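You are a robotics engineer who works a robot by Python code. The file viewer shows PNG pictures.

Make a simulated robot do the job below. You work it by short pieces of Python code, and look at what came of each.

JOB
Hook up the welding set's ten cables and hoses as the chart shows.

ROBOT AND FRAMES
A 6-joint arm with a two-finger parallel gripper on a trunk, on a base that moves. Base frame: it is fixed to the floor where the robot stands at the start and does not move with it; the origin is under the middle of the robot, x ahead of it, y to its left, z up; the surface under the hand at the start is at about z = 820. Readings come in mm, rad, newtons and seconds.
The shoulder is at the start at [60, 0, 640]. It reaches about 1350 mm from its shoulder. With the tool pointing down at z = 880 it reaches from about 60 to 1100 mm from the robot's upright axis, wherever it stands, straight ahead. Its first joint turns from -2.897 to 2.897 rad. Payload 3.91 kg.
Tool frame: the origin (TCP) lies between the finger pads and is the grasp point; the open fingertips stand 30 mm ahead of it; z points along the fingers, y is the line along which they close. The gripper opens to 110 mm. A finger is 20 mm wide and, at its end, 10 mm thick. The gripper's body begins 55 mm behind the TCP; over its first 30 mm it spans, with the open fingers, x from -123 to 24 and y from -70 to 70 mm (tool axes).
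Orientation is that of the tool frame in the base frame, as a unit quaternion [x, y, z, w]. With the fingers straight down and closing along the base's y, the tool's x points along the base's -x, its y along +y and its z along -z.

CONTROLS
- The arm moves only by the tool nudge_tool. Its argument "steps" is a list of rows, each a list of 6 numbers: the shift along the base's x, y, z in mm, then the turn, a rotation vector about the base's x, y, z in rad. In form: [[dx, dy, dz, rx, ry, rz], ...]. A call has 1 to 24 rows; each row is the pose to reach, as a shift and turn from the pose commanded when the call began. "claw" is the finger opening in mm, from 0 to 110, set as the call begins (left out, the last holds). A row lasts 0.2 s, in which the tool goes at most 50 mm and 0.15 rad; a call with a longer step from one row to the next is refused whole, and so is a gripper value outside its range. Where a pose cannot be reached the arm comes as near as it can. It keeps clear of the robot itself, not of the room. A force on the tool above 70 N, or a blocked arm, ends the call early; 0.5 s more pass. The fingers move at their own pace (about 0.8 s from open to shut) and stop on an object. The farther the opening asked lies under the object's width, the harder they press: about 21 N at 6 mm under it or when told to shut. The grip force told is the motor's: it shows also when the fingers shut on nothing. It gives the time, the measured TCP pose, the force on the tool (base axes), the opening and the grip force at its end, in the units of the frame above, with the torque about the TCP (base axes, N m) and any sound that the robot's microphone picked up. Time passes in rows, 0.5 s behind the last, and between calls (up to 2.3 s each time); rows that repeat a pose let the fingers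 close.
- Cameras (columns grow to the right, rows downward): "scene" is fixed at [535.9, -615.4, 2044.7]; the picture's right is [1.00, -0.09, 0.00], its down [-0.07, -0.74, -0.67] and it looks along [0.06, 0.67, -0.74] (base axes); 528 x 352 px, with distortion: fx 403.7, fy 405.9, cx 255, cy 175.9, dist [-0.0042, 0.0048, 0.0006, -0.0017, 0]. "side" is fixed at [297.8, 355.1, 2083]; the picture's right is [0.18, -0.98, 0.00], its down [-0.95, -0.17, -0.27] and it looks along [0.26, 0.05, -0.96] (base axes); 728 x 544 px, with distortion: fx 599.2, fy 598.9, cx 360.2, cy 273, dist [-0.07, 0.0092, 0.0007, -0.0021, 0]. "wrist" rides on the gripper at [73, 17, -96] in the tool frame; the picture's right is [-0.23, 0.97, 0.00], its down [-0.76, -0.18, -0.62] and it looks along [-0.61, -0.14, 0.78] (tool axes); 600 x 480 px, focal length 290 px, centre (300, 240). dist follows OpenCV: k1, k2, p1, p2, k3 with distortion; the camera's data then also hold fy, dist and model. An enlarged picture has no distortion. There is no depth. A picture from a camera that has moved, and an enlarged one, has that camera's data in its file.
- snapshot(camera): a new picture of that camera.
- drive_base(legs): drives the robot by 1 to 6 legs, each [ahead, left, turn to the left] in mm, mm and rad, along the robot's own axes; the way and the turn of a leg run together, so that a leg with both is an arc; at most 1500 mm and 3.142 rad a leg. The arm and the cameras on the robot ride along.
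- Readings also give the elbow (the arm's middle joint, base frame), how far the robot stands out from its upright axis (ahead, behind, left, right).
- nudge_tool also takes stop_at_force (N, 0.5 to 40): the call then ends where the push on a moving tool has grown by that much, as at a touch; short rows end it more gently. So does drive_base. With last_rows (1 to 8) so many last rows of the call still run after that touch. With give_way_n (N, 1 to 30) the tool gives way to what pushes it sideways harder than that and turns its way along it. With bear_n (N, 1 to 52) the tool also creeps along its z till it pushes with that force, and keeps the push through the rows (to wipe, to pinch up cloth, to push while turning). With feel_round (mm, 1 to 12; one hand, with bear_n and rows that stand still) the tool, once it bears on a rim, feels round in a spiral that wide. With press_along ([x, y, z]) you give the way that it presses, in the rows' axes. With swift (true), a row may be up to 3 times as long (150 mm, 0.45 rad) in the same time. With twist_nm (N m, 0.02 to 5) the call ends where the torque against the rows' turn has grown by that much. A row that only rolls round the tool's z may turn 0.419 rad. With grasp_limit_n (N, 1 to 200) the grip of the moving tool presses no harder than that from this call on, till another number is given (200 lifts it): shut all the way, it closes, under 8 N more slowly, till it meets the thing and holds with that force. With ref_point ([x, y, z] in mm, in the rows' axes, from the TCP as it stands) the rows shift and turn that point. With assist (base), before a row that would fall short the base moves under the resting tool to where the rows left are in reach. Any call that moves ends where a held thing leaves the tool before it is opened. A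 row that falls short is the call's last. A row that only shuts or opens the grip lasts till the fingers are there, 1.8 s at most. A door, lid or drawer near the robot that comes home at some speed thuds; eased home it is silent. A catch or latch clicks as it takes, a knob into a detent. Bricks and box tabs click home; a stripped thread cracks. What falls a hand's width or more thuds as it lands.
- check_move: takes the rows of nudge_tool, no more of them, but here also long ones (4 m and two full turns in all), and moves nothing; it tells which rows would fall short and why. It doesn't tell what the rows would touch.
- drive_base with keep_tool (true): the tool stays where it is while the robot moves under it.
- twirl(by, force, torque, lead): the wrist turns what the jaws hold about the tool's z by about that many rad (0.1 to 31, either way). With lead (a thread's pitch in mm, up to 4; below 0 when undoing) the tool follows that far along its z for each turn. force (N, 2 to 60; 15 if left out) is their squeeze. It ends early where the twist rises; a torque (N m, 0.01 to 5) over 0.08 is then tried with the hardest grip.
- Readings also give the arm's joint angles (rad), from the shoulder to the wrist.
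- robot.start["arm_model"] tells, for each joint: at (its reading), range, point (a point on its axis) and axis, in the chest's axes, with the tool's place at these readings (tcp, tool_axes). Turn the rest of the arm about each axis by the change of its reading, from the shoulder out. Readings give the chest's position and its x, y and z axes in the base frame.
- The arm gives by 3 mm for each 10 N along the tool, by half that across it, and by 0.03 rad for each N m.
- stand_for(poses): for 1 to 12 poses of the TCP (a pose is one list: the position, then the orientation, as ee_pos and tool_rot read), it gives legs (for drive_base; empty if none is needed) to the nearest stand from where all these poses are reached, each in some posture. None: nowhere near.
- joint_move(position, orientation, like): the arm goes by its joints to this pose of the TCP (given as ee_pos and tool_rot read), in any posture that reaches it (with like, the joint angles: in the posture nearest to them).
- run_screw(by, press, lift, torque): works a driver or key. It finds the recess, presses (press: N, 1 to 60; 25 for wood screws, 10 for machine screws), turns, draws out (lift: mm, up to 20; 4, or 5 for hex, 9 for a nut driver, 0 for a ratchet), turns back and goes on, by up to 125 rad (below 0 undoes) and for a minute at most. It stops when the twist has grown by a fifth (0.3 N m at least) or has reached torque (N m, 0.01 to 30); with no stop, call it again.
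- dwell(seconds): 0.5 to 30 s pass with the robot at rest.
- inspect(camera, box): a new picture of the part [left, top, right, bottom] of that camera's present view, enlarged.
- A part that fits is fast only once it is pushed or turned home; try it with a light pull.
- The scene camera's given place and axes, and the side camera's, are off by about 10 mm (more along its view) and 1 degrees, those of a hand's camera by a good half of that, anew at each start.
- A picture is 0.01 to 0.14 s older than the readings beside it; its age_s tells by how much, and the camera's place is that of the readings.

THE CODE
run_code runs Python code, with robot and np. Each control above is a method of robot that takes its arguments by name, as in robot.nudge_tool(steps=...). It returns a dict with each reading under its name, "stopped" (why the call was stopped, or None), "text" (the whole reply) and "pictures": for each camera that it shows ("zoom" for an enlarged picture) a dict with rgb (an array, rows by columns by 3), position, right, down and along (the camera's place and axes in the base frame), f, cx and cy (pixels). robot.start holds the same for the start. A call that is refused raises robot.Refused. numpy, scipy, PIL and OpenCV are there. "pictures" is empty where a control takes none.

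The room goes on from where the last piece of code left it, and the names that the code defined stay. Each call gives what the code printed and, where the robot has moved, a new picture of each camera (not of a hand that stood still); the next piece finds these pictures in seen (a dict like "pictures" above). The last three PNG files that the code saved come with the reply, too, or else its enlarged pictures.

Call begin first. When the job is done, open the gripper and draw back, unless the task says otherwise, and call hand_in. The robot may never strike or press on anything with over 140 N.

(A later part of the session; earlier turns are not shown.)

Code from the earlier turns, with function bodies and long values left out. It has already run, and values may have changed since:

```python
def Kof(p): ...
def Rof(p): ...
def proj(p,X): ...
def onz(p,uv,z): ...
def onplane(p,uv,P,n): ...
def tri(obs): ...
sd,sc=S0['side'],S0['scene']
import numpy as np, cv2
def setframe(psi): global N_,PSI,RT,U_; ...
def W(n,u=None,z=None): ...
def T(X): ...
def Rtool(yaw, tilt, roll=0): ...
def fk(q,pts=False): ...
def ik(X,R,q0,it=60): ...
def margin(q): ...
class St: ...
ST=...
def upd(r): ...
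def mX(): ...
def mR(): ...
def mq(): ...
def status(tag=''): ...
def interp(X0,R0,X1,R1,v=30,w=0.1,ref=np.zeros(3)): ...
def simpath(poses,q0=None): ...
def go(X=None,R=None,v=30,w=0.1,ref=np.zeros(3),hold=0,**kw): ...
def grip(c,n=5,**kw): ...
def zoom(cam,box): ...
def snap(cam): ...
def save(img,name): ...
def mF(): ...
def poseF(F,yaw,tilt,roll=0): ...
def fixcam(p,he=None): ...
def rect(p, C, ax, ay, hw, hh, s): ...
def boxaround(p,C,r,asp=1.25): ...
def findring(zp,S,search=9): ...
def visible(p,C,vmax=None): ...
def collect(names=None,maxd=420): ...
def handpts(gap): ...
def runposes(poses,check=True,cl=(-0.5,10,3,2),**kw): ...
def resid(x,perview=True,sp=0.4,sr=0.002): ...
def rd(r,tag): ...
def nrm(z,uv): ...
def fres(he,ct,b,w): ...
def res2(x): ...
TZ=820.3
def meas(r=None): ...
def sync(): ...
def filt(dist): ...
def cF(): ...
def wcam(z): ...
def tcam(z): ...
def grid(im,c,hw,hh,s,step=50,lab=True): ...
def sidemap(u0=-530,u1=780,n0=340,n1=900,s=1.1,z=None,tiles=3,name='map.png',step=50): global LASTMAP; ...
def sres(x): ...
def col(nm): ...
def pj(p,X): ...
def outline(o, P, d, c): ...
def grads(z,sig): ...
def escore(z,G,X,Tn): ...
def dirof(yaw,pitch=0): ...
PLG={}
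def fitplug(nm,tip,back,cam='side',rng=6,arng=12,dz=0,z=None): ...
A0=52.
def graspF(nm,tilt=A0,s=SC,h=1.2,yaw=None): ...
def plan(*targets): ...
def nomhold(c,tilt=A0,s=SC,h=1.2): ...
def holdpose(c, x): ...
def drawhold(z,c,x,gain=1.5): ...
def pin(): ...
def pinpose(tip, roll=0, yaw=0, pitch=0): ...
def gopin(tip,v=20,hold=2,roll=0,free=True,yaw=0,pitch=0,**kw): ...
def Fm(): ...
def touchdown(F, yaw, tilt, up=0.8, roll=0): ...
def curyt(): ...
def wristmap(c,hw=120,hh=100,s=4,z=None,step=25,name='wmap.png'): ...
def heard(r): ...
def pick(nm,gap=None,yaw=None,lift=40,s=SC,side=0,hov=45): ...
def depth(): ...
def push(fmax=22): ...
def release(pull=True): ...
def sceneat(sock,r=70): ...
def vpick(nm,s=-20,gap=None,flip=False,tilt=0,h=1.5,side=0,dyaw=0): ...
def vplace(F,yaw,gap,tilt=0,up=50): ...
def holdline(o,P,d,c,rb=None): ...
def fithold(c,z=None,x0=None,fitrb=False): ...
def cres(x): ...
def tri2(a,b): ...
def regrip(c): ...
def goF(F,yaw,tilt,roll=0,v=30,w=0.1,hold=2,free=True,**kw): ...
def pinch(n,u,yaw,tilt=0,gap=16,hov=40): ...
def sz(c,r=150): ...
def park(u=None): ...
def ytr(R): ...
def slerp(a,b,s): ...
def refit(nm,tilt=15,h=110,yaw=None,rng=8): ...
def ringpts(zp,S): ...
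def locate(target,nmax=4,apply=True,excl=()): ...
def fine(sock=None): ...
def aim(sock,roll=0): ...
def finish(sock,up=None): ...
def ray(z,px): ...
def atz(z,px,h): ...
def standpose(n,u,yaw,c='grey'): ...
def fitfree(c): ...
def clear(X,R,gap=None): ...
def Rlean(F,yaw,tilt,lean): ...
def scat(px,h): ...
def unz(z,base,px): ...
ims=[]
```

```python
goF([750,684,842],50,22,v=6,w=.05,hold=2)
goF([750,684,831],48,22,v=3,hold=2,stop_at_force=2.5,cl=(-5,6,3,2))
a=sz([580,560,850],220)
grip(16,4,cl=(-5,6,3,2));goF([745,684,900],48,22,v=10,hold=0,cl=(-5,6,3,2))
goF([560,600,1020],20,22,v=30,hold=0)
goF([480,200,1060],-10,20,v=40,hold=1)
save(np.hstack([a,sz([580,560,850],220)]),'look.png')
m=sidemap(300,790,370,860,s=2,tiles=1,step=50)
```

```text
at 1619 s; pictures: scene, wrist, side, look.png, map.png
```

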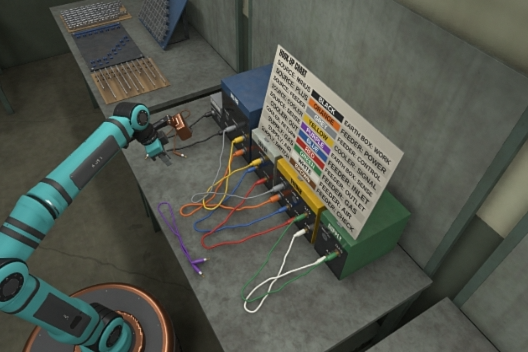

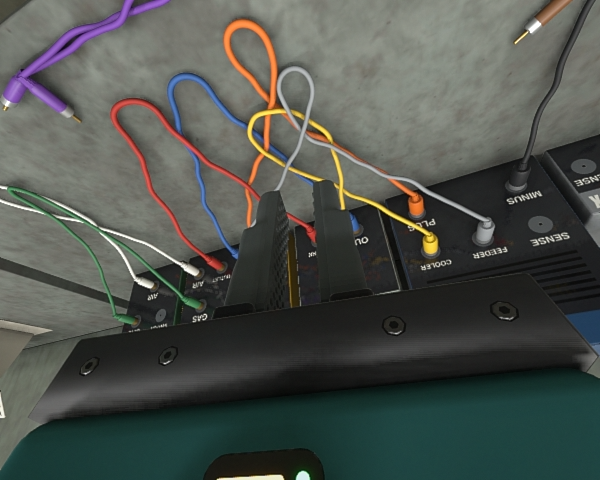

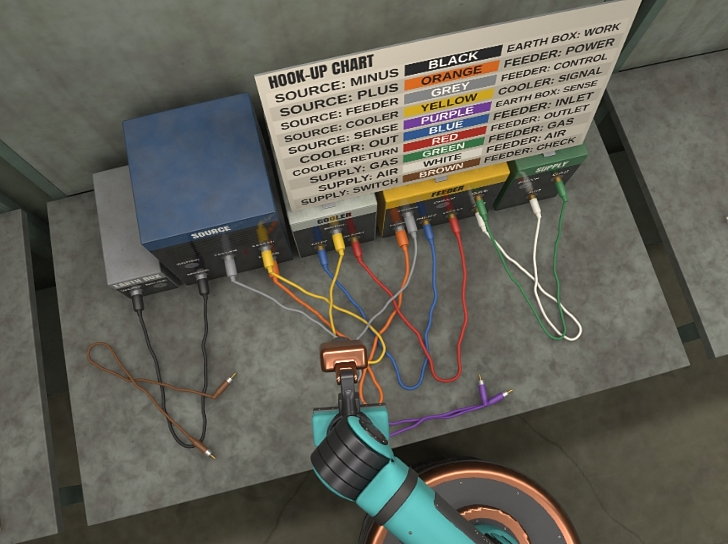

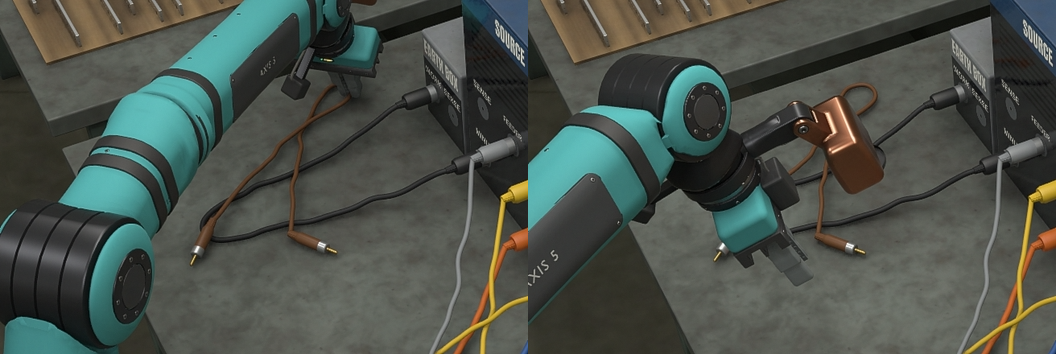

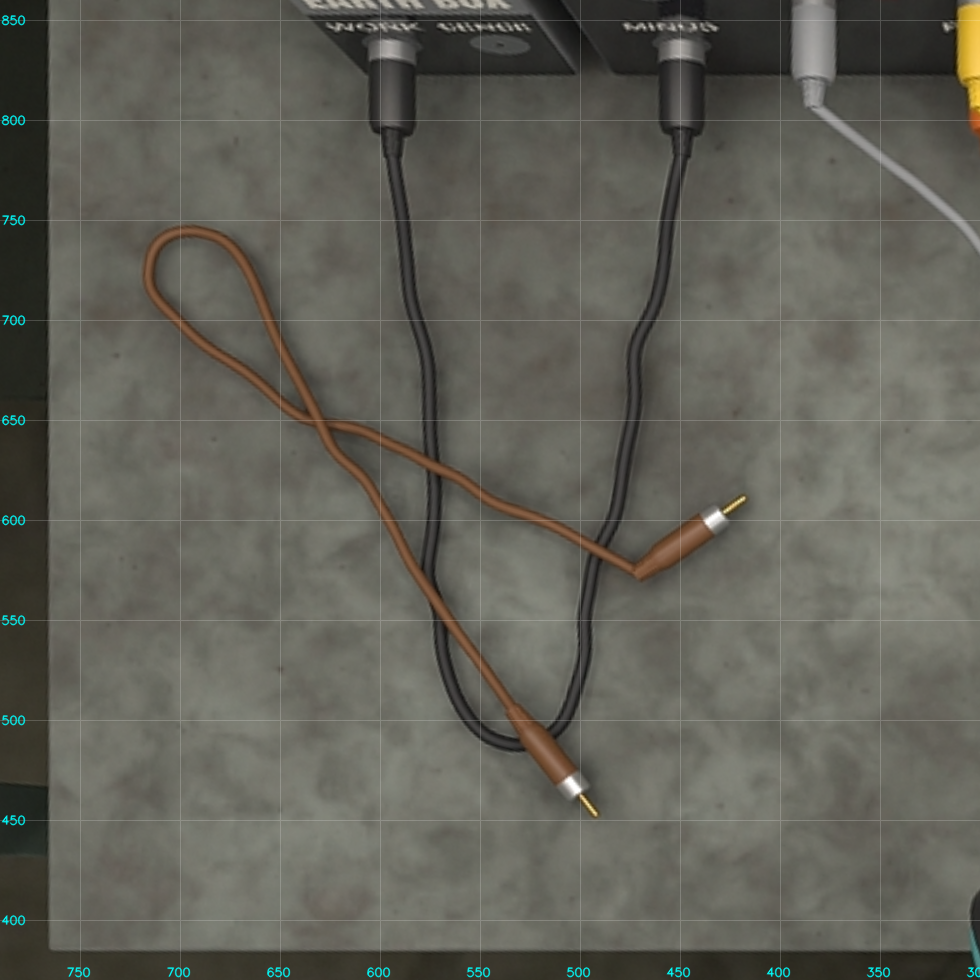

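```python
goF([470,480,990],30,10,v=35,hold=0)
goF([490,520,920],39,5,v=25,hold=3)
wristmap((480,515),60,50,6,z=TZ+10)
save(fitplug('brownB',(452,492),(505,535),cam='wrist',rng=6,arng=8,dz=3),'fit.png')
```

```text
Traceback (most recent call last):
  File "code180", line 4, in <module>
    save(fitplug('brownB',(452,492),(505,535),cam='wrist',rng=6,arng=8,dz=3),'fit.png')
         ~~~~~~~^^^^^^^^^^^^^^^^^^^^^^^^^^^^^^^^^^^^^^^^^^^^^^^^^^^^^^^^^^^^
KeyError: 'brownB'
at 1623 s; pictures: scene, wrist, side, wmap.png
```

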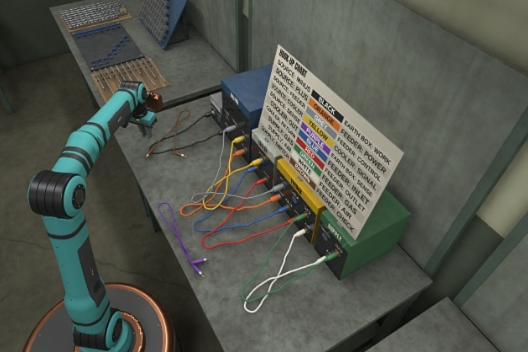

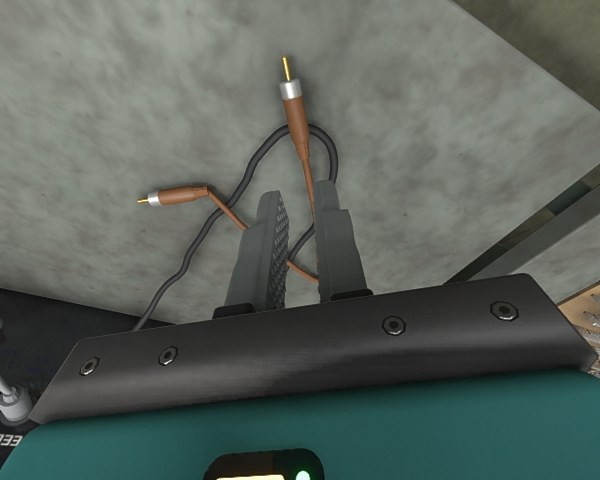

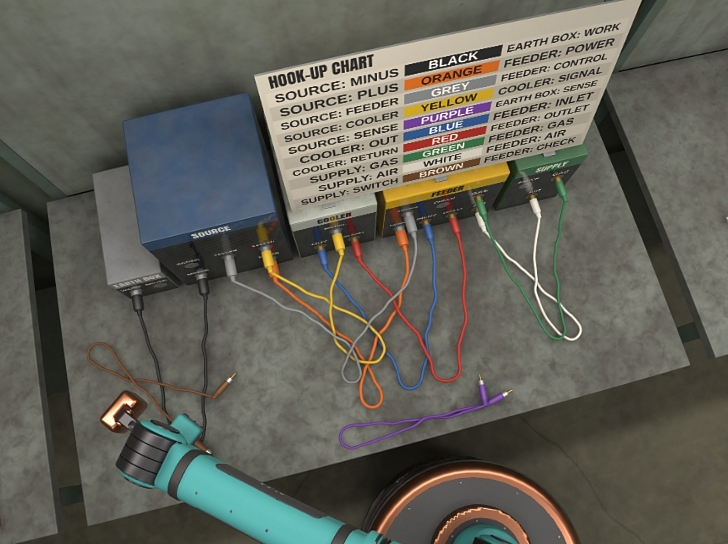

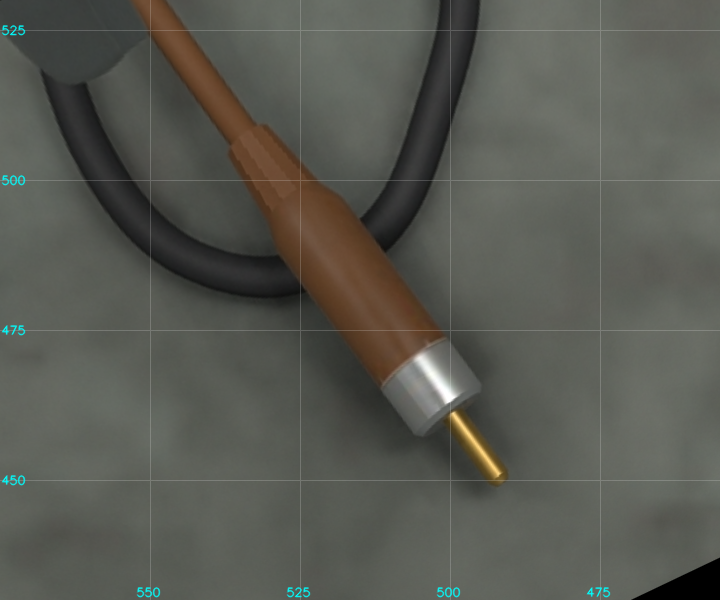

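```python
PLG['brown2']=dict(P=np.array([462,500.5,TZ+7]),yaw=-143.5)
y=vpick('brown2',s=-13,gap=24,flip=True,h=2)
if y is not False:
    goF(cF()+[0,0,25],y,-11,v=8,w=.05,hold=0)
    goF([480,430,TZ+35],65,-11,v=10,w=.05,hold=0)
    goF([520,345,TZ+25],100,-11,v=10,w=.05,hold=2)
    save(sz([540,500,850],220),'look.png')
```

```text
gripped t 1627.4 T [473.5 507.8 852.1] err [ 1.1 -0.4 -0.2] [-0.13  0.1  -0.21] F [0.1 0.7 0.3] M [-0.01  0.   -0.04] gap 12.7 21.4 q [-1.33  0.18  1.77  0.    1.2   0.27]
at 1635 s; pictures: scene, wrist, side, look.png
```

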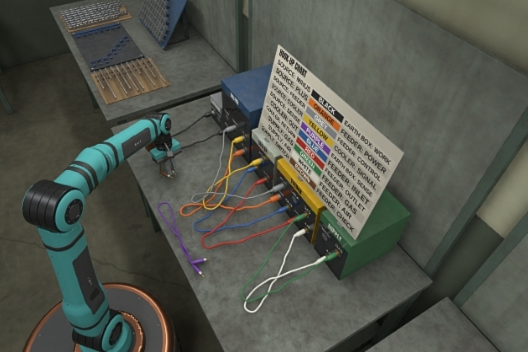

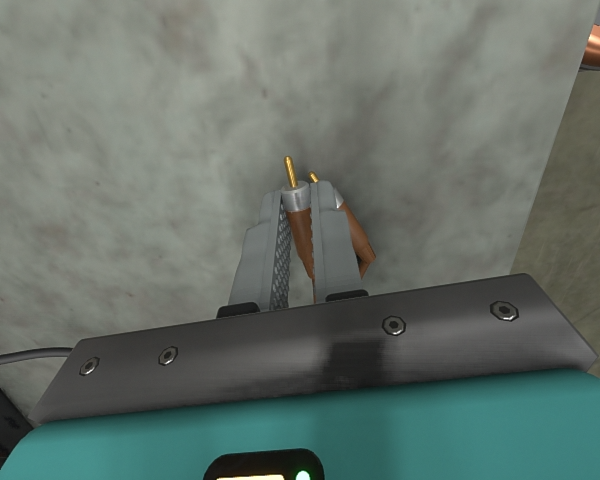

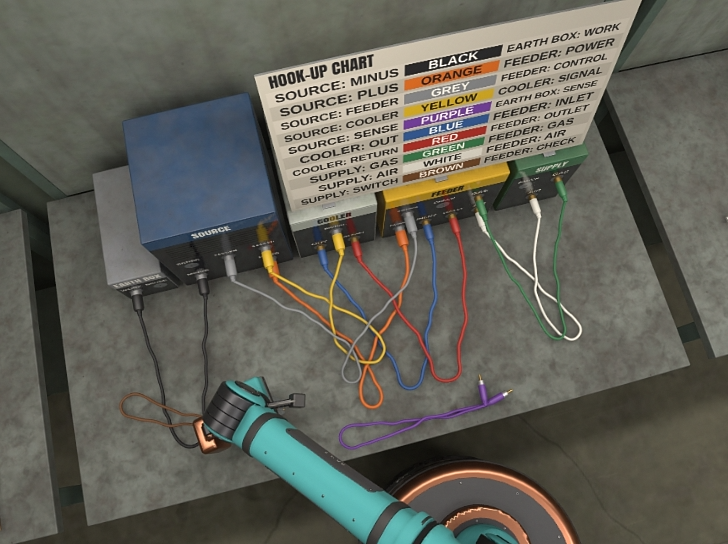

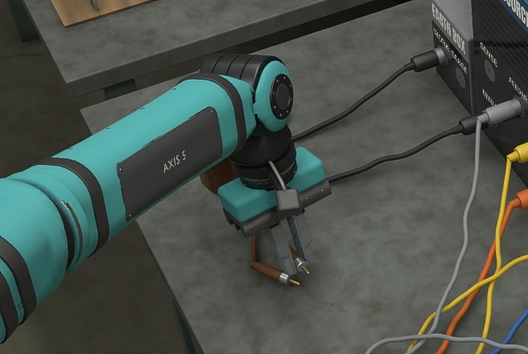

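```python
goF([625,345,TZ+25],95,-11,v=10,w=.05,hold=3)
a=sz([560,430,850],160);save(a,'look.png')
```

```text
at 1638 s; pictures: scene, wrist, side, look.png
```

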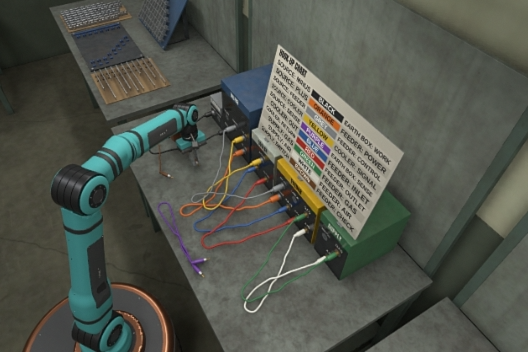

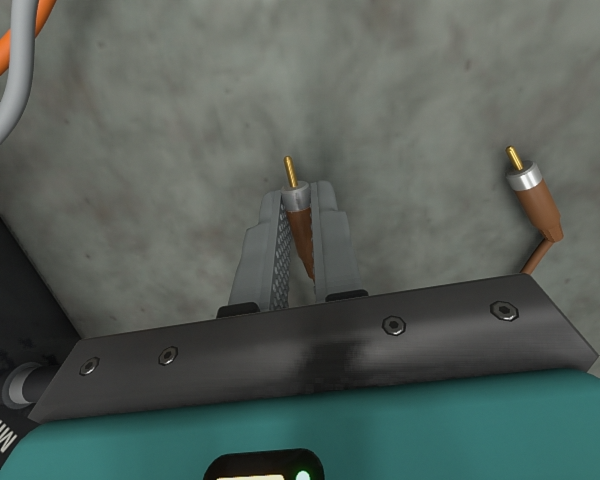

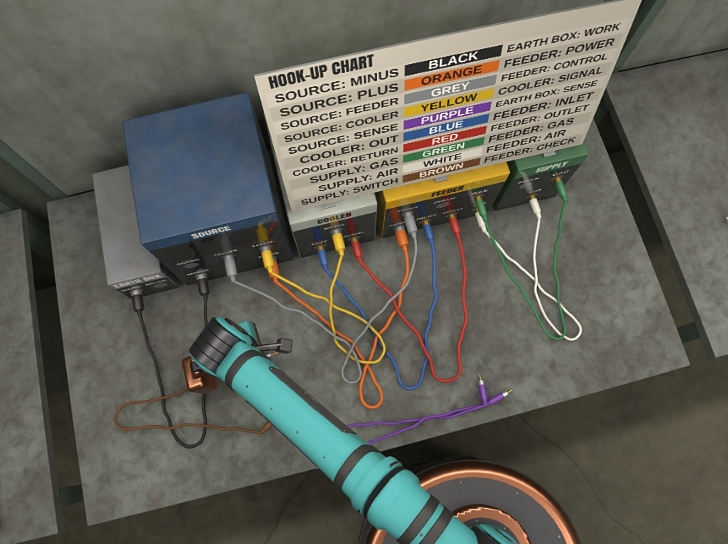

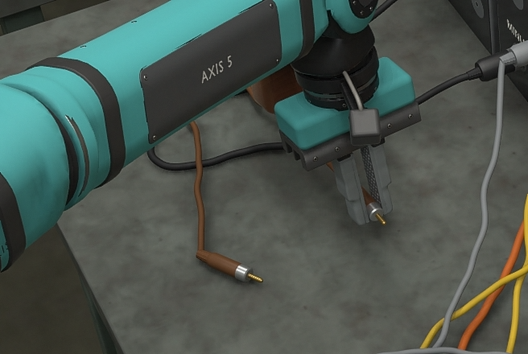

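```python
vplace([625,345],95,24,tilt=-11,up=80)
goF([600,360,950],10,5,v=25,w=.13,hold=0)
goF([615,345,930],-80,20,v=25,w=.13,hold=3)
wristmap((600,360),100,90,4)
save(fitplug('brown2',(627,318),(622,385),cam='wrist',rng=14,arng=20),'fit.png')
```

```text
brown2 [634.1 322.3 827.3] -69.0 0.02
at 1648 s; pictures: scene, wrist, side, wmap.png, fit.png
```

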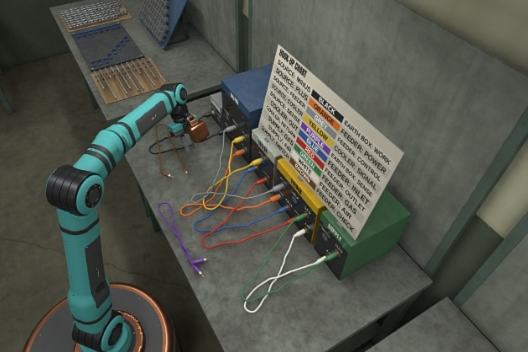

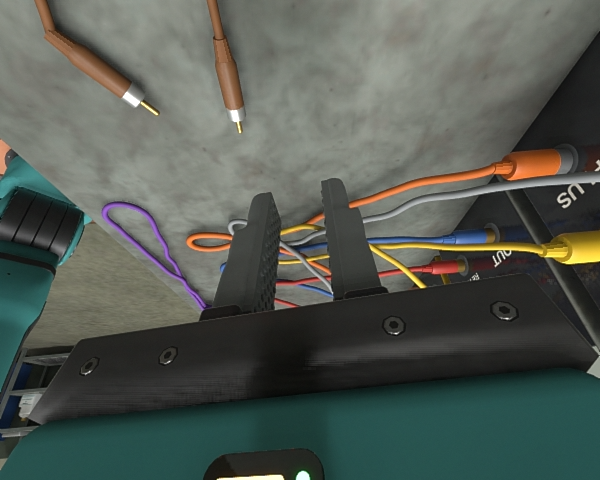

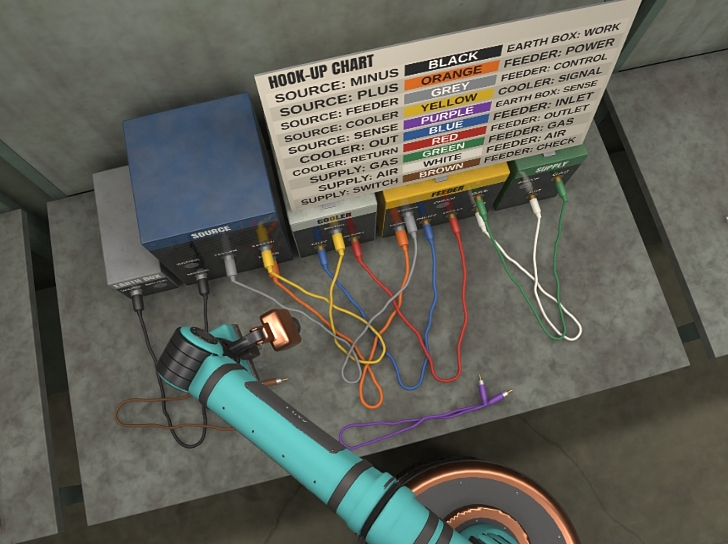

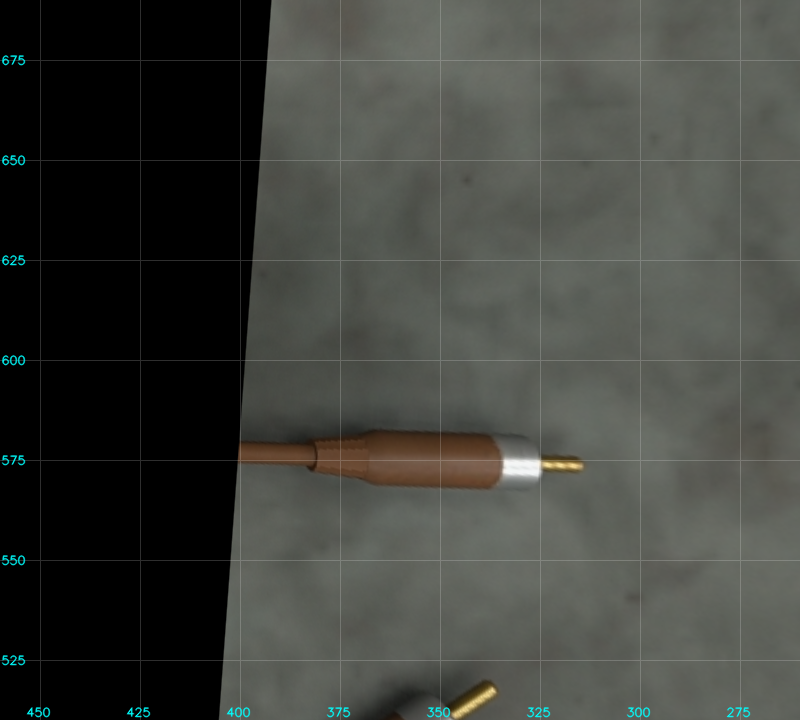

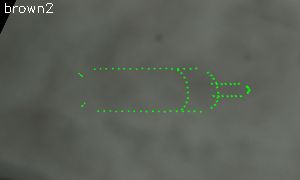

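```python
a=fitplug('brown2',(574,314),(576,380),cam='wrist',rng=6,arng=8)
b=refit('brown2',tilt=25);save(np.hstack([a,b]),'fit.png')
g=PLG['brown2'];F=graspF('brown2');plan((F+[0,0,45],g['yaw'],A0),(F,g['yaw'],A0))
c=pick('brown2',gap=26,lift=25)
if c is not None: save(fithold('brown',x0=ST.hold,fitrb=True),'hold.png')
```

```text
brown2 [574.2 328.4 827.3] -92.2 0.53
brown2 [573.6 328.1 827.3] -92.1 0.53
[574. 351. 874.] [-92.  52.] margin 0.11 dq 0.06 [-1.24  0.35  1.61 -0.58  1.9   2.44] minJ6 1.71 [ 46.  67. 220. 175.]
[574. 351. 829.] [-92.  52.] margin 0.14 dq 0.03 [-1.24  0.37  1.66 -0.57  1.83  2.49] minJ6 1.83 [  1.  22. 220. 175.]
touch True corner height -0.2 [ 0.3 -0.1  2.4]
gripped t 1655.8 T [575.5 375.4 848.4] err [-1.3  0.8  0.9] [ 0.09  0.24 -0.22] F [1.4 0.6 0.1] M [-0.   -0.01  0.01] gap 12.9 21.1 q [-1.24  0.36  1.66 -0.56  1.84  2.49] 
hold brown [ 0.47  0.02  0.06 -0.09  0.  ] rb 5.33 score 0.62
hold brown [ 0.49 -0.05  0.09 -0.13  0.  ] rb 5.50 score 0.67
at 1657 s; pictures: scene, wrist, side, fit.png, hold.png
```

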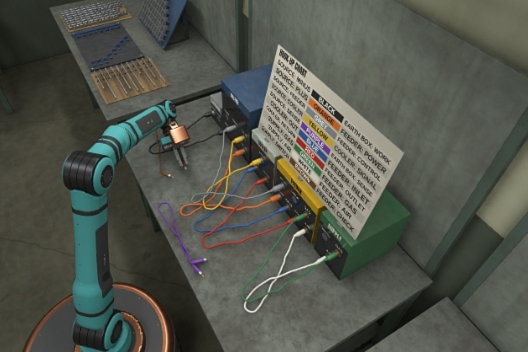

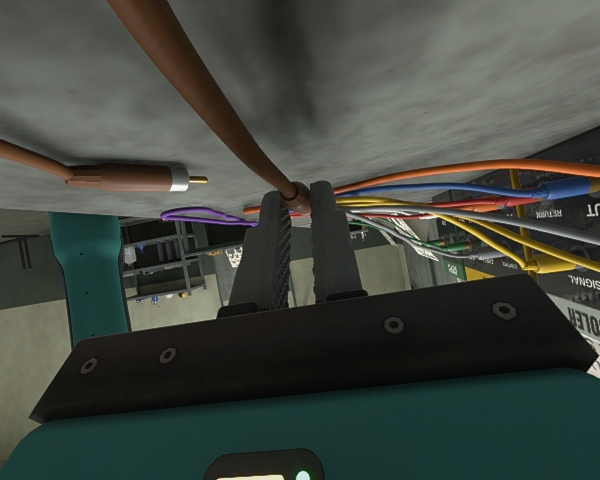

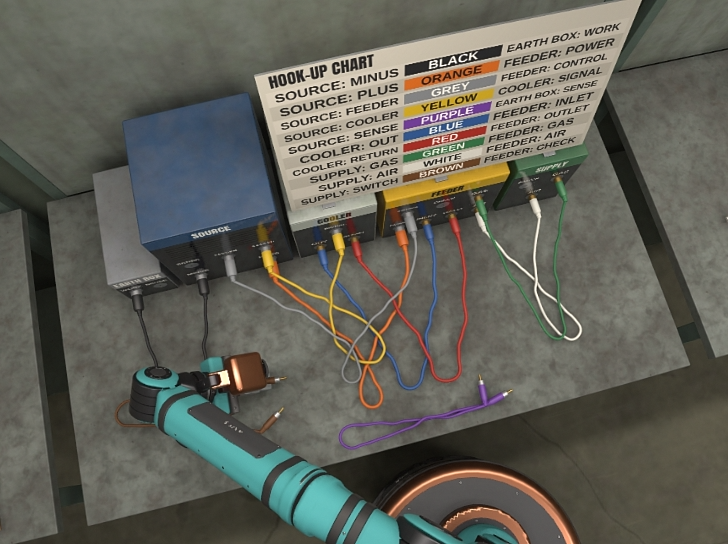

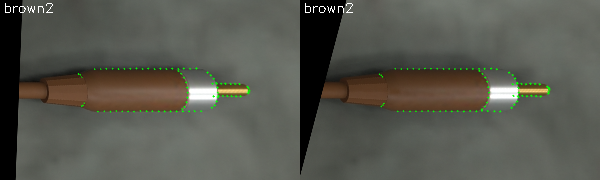

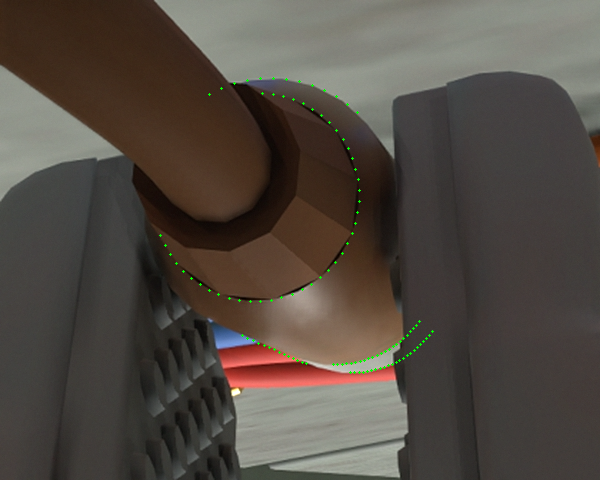

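```python
path=[([574,380,950],-72,52),([570,400,1100],-42,52),([560,390,1280],-15,52),([560,380,1420],0,70),([550,380,1520],10,85),([550,380,1605],25,90)]
plan(*path,([560,400,1600],50,88),([560,410,1590],78,82))
ims=[]
for F,y,t in path:
    r=goF(F,y,t,v=16,w=.06,hold=1);ims.append(sz([540,420,1000],300))
save(np.vstack([np.hstack(ims[1:3]),np.hstack([ims[3],ims[5]])]),'look.png')
```

```text
[574 380 950] [-72  52] margin 0.14 dq 0.08 [-1.32  0.27  1.57 -0.75  1.82  2.16] minJ6 1.82 [ 50.  71. 227. 181.]
[ 570  400 1100] [-42  52] margin 0.20 dq 0.08 [-1.39  0.12  1.49 -0.9   1.65  1.69] minJ6 1.65 [147. 168. 233. 206.]
[ 560  390 1280] [-15  52] margin 0.39 dq 0.08 [-1.38  0.01  1.29 -0.84  1.47  1.14] minJ6 1.47 [298. 318. 240. 221.]
[ 560  380 1420] [ 0 70] margin 0.57 dq 0.05 [-1.38 -0.05  1.2  -0.96  1.21  0.92] minJ6 1.21 [475. 487. 255. 249.]
[ 550  380 1520] [10 85] margin 0.86 dq 0.07 [-1.36 -0.09  1.15 -1.02  0.95  0.84] minJ6 0.95 [615. 574. 263. 304.]
[ 550  380 1605] [25 90] margin 0.94 dq 0.13 [-1.25 -0.06  0.97 -0.59  0.75  0.46] minJ6 0.75 [711. 636. 267. 321.]
[ 560  400 1600] [50 88] margin 0.90 dq 0.21 [-1.03 -0.03  0.93  0.4   0.74 -0.31] minJ6 0.68 [770. 690. 251. 264.]
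[ 560  410 1590] [78 82] margin 0.66 dq 0.17 [-0.85  0.14  0.69  1.01  1.22 -0.69] minJ6 0.82 [760. 691. 247. 212.]
at 1672 s; pictures: scene, wrist, side, look.png
```

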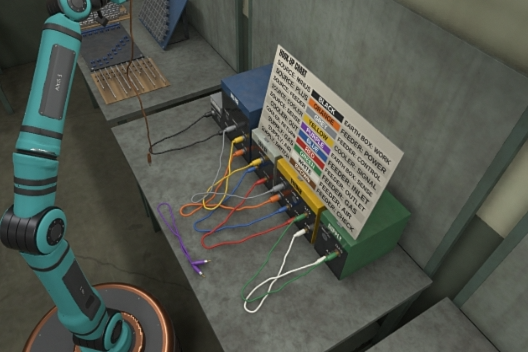

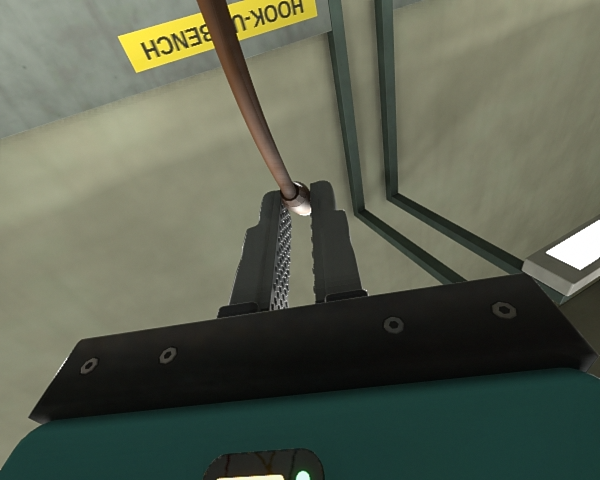

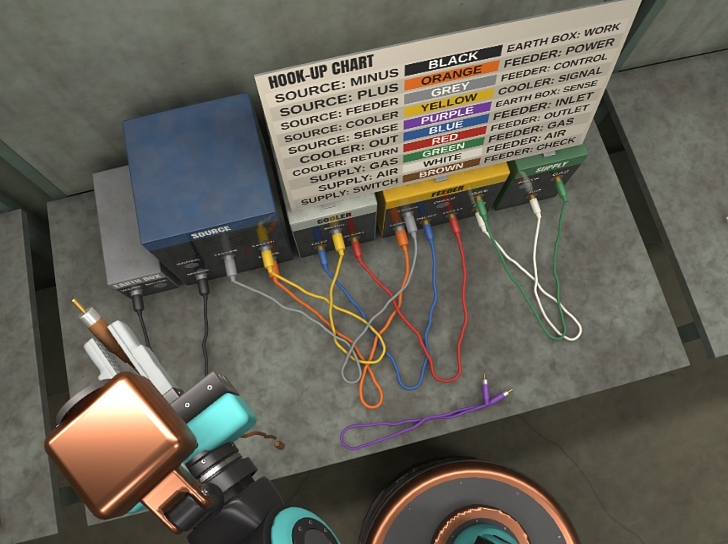

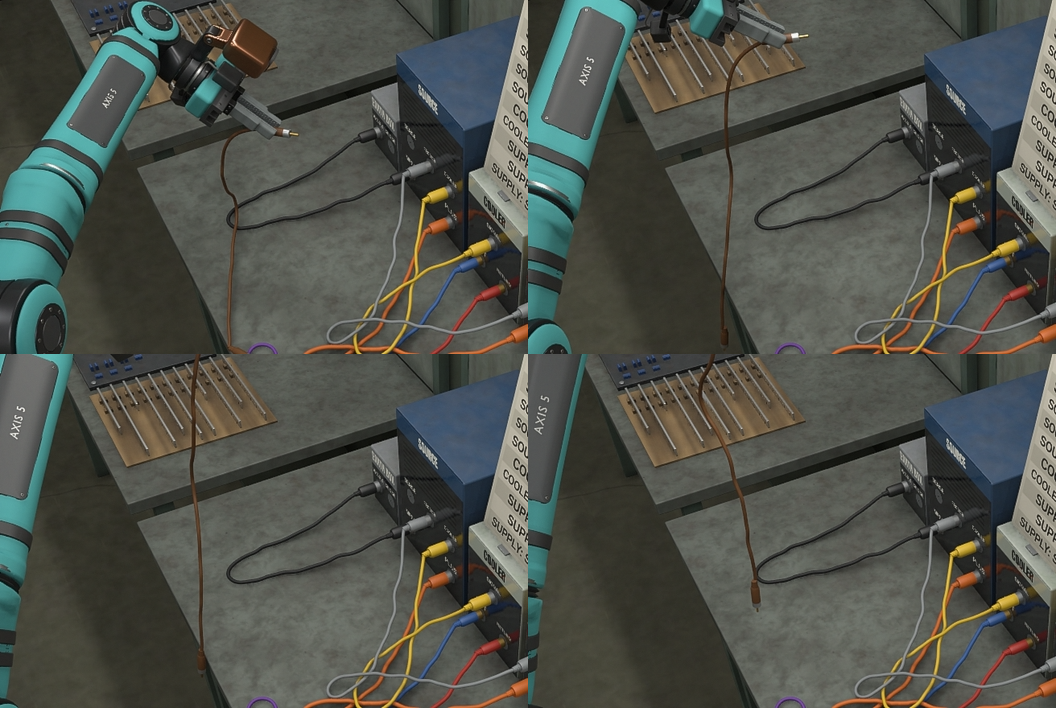

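```python
goF([560,400,1600],50,88,v=8,w=.03,hold=0)
goF([560,410,1590],78,82,v=8,w=.03,hold=2)
robot.dwell(seconds=15)
zs=zoom('scene',[130,100,250,200]);save(zs['rgb'],'a.png')
save(sz([520,400,1100],400),'b.png')
```

```text
at 1698 s; pictures: scene, wrist, side, a.png, b.png
```

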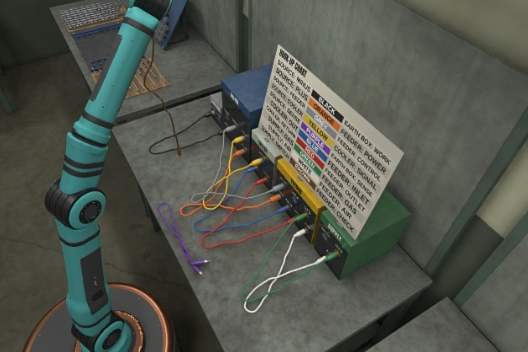

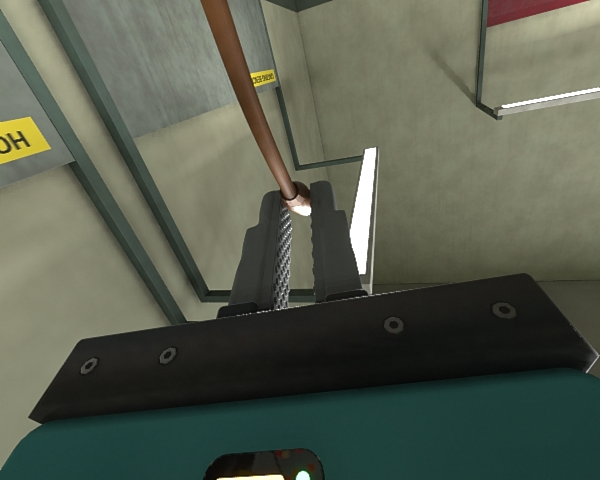

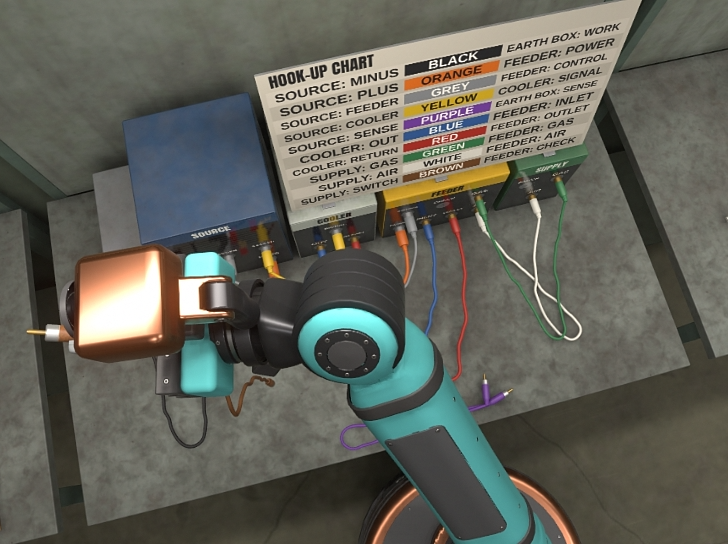

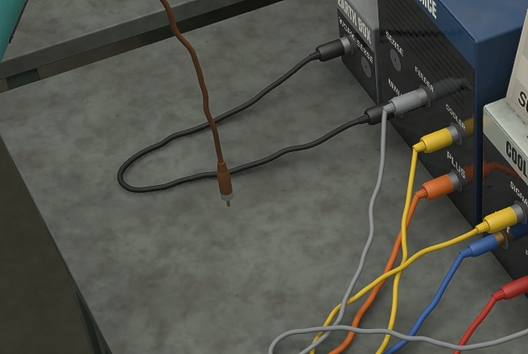

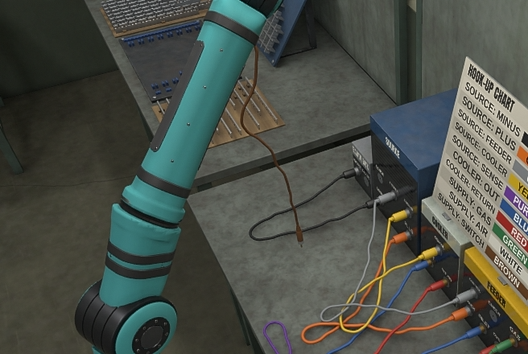

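```python
print(tri2((272,384),unz(zs,sc,(228,206))))
```

```text
(array([560., 337., 918.]), [1.1, 1.1])
at 1698 s; pictures: none, as the robot has not moved
```

```python
goF([575,470,1505],78,80,v=6,w=.03,hold=5)
ims=[]
for F,y,t in (([560,415,1455],78,75),([535,335,1370],75,65),([515,225,1270],68,55),([525,100,1190],50,52)):
    r=goF(F,y,t,v=10,w=.05,hold=2);ims.append(sz([520,300,900],240))
save(np.vstack([np.hstack(ims[:2]),np.hstack(ims[2:])]),'look.png')
```

```text
at 1717 s; pictures: scene, wrist, side, look.png
```

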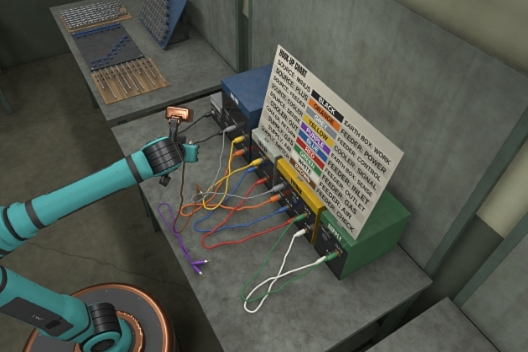

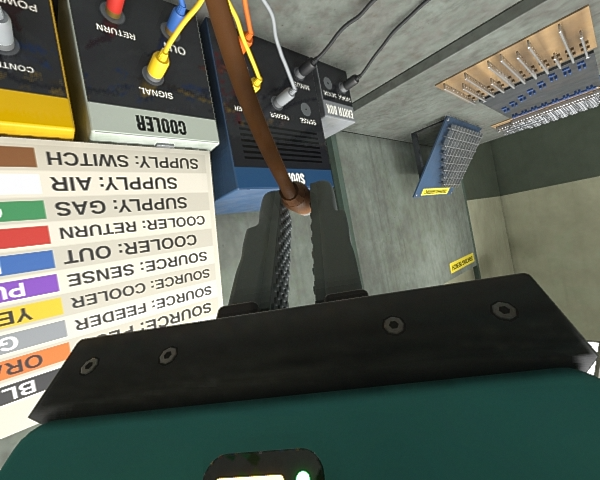

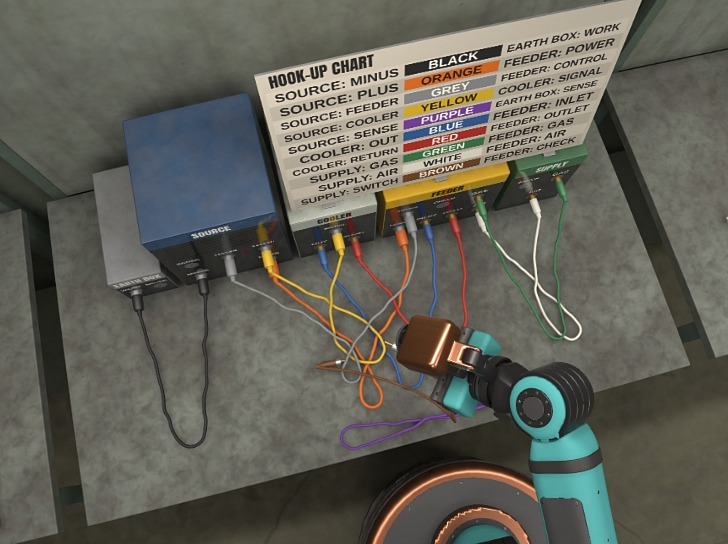

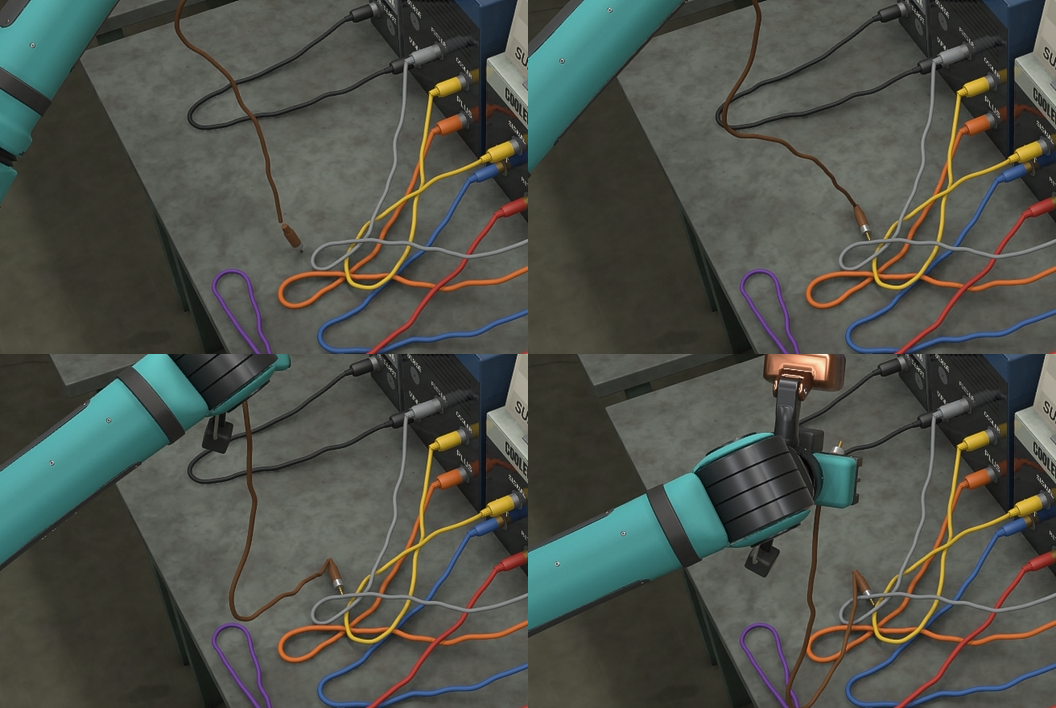

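```python
ims=[]
for F,y,t in (([570,130,1150],25,52),([640,140,1080],5,52),([700,120,1020],-5,52)):
    r=goF(F,y,t,v=8,w=.04,hold=3);ims.append(sz([520,230,860],200))
save(np.hstack(ims),'look.png')
```

```text
at 1727 s; pictures: scene, wrist, side, look.png
```

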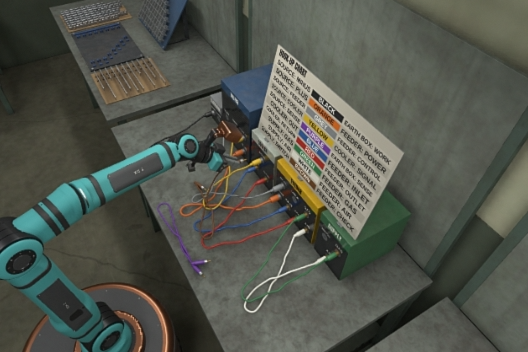

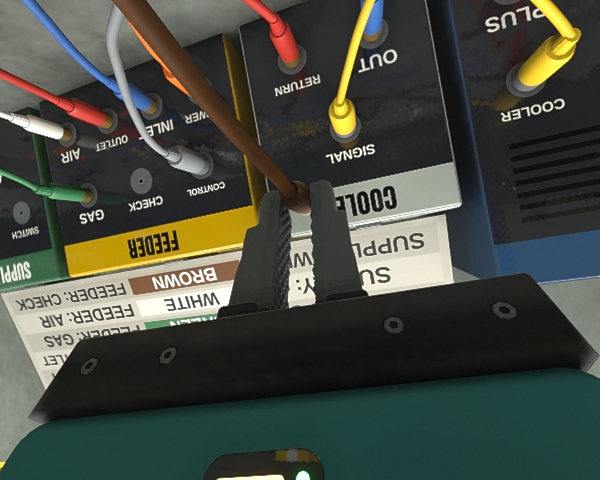

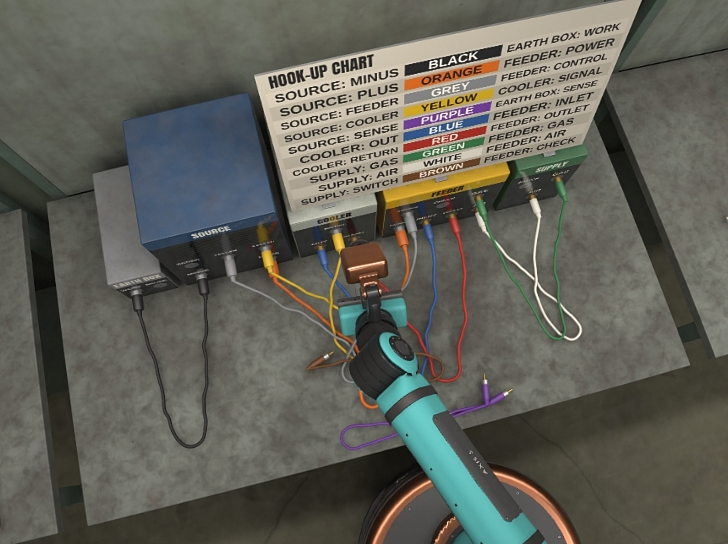

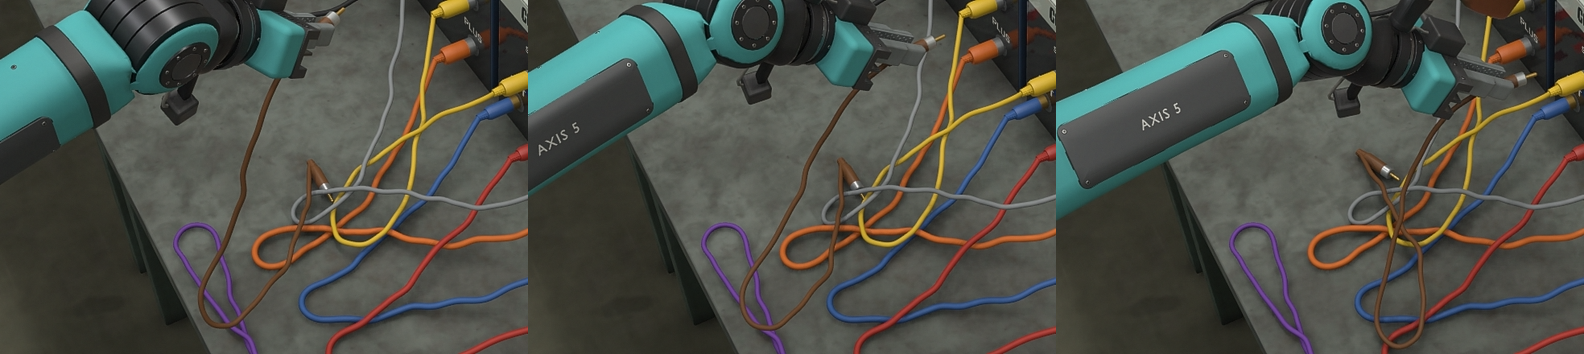

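```python
ims=[]
for F,y,t in (([730,20,1015],-8,52),([745,-79,1000],-5,52),([752,-79,960],0,52)):
    r=goF(F,y,t,v=8,w=.04,hold=3);ims.append(sz([520,160,860],220))
save(np.hstack(ims[1:]),'look.png')
save(fithold('brown',x0=ST.hold),'hold.png')
```

```text
hold brown [ 0.34  0.34  0.03 -0.04  0.  ] rb 5.51 score 0.65
at 1737 s; pictures: scene, wrist, side, look.png, hold.png
```

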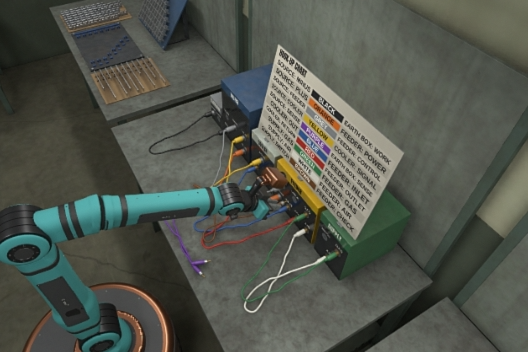

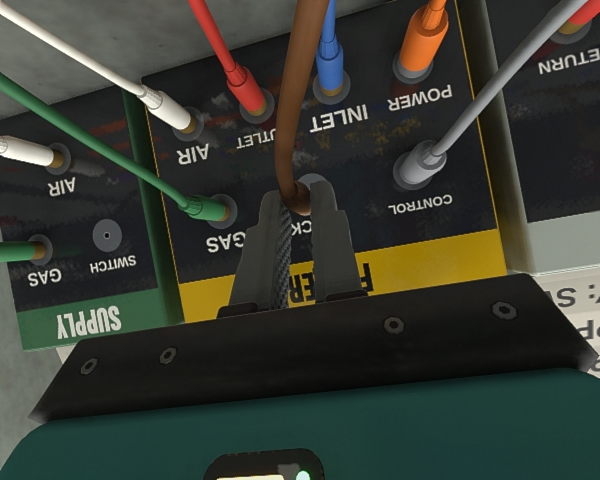

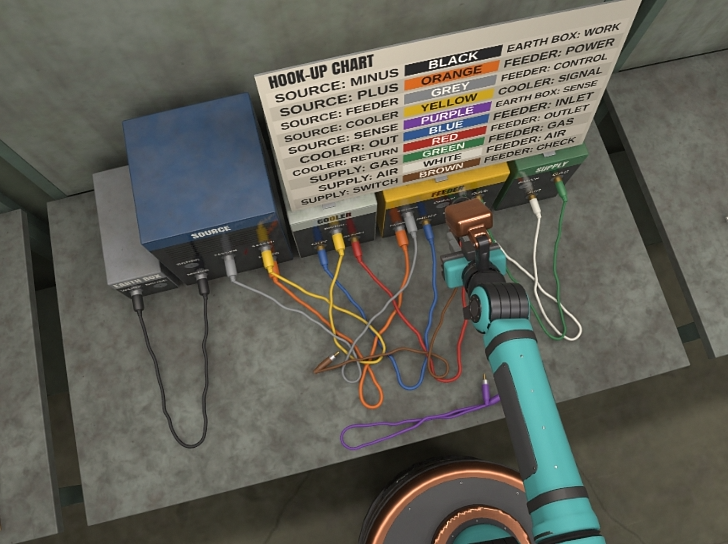

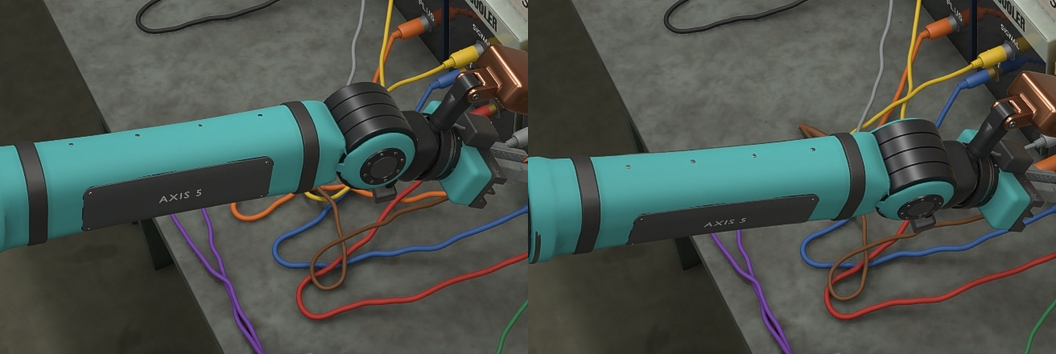

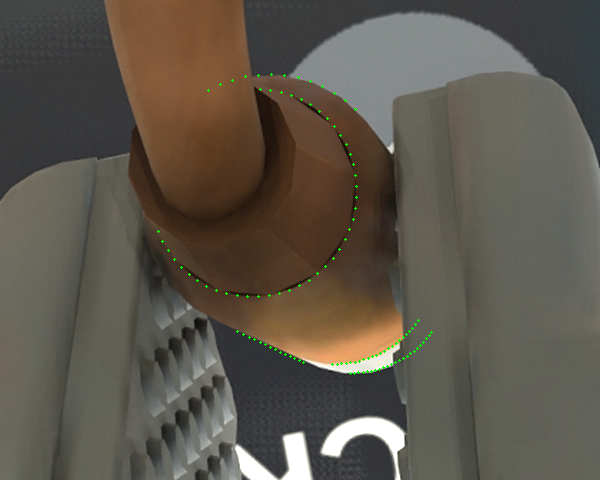

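```python
ok=finish('fCHECK');print(ok)
```

```text
hold brown [ 0.34  0.34  0.04 -0.02  0.  ] rb 5.51 score 0.64
hold brown [0.33 0.3  0.08 0.15 0.  ] rb 5.51 score 0.60
locate [ 0.17 -0.23  0.74 -2.39] {'fCHECK': (20, 29), 'fCONTROL': (72, 83), 'fGAS': (72, 96), 'fINLET': (78, 95)}
pin [-5.21 -0.35  0.8 ]
locate [ 0.3   0.66 -0.6  -4.31] {'fCHECK': (19, 26), 'fCONTROL': (66, 82), 'fGAS': (67, 96), 'fINLET': (79, 92)}
pin [-3.7   0.59 -0.44]
locate [-0.33 -0.71  0.11 -4.53] {'fCHECK': (21, 27), 'fCONTROL': (71, 82), 'fGAS': (69, 94), 'fINLET': (78, 94)}
pin [-4.33 -0.59  0.02]
locate [ 0.9   0.04 -0.12 -4.24] {'fCHECK': (18, 29), 'fCONTROL': (69, 84), 'fGAS': (68, 96), 'fINLET': (83, 94)}
pin [-3.1  -0.08 -0.11]
first [ 2.7  1.1 -1. ] [-2.9  2.  -2.2] None
  cmd 11.0 [ 7.3 -0.5 -1.1] [-7.8  2.4 -1.6] 0.18 []
  cmd 13.0 [ 7.9  1.4 -0.7] [-10.6   1.7  -1.2] 0.26 []
  cmd 15.0 [ 9.4 -0.2 -1.3] [-13.6   1.7  -0. ] 0.27 []
  cmd 17.0 [13.3 -0.3  0.7] [-10.6   1.7  -1.1] 0.23 ['heard: snap']
  cmd 19.0 [13.4 -0.5  0.8] [-13.3   1.9  -1.4] 0.31 []
  cmd 21.0 [13.4 -0.4  0.6] [-20.    3.5  -0.4] 0.39 []
snap True
pull 2 [12.6  1.1 -0.5] [ 3.9  1.2 -1. ] []
released t 1756.7 T [767.6 -78.5 996.9] err [-0.8  0.5  1.4] [-0.    0.04  0.04] F [ 0.3 -0.6 -0.1] M [0.   0.01 0.  ] gap 26.5 0.0 q [-0.32 -0.06  1.91  0.2   0.39 -0.24] 
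True
at 1758 s; pictures: scene, wrist, side, hold.png, look.png
```

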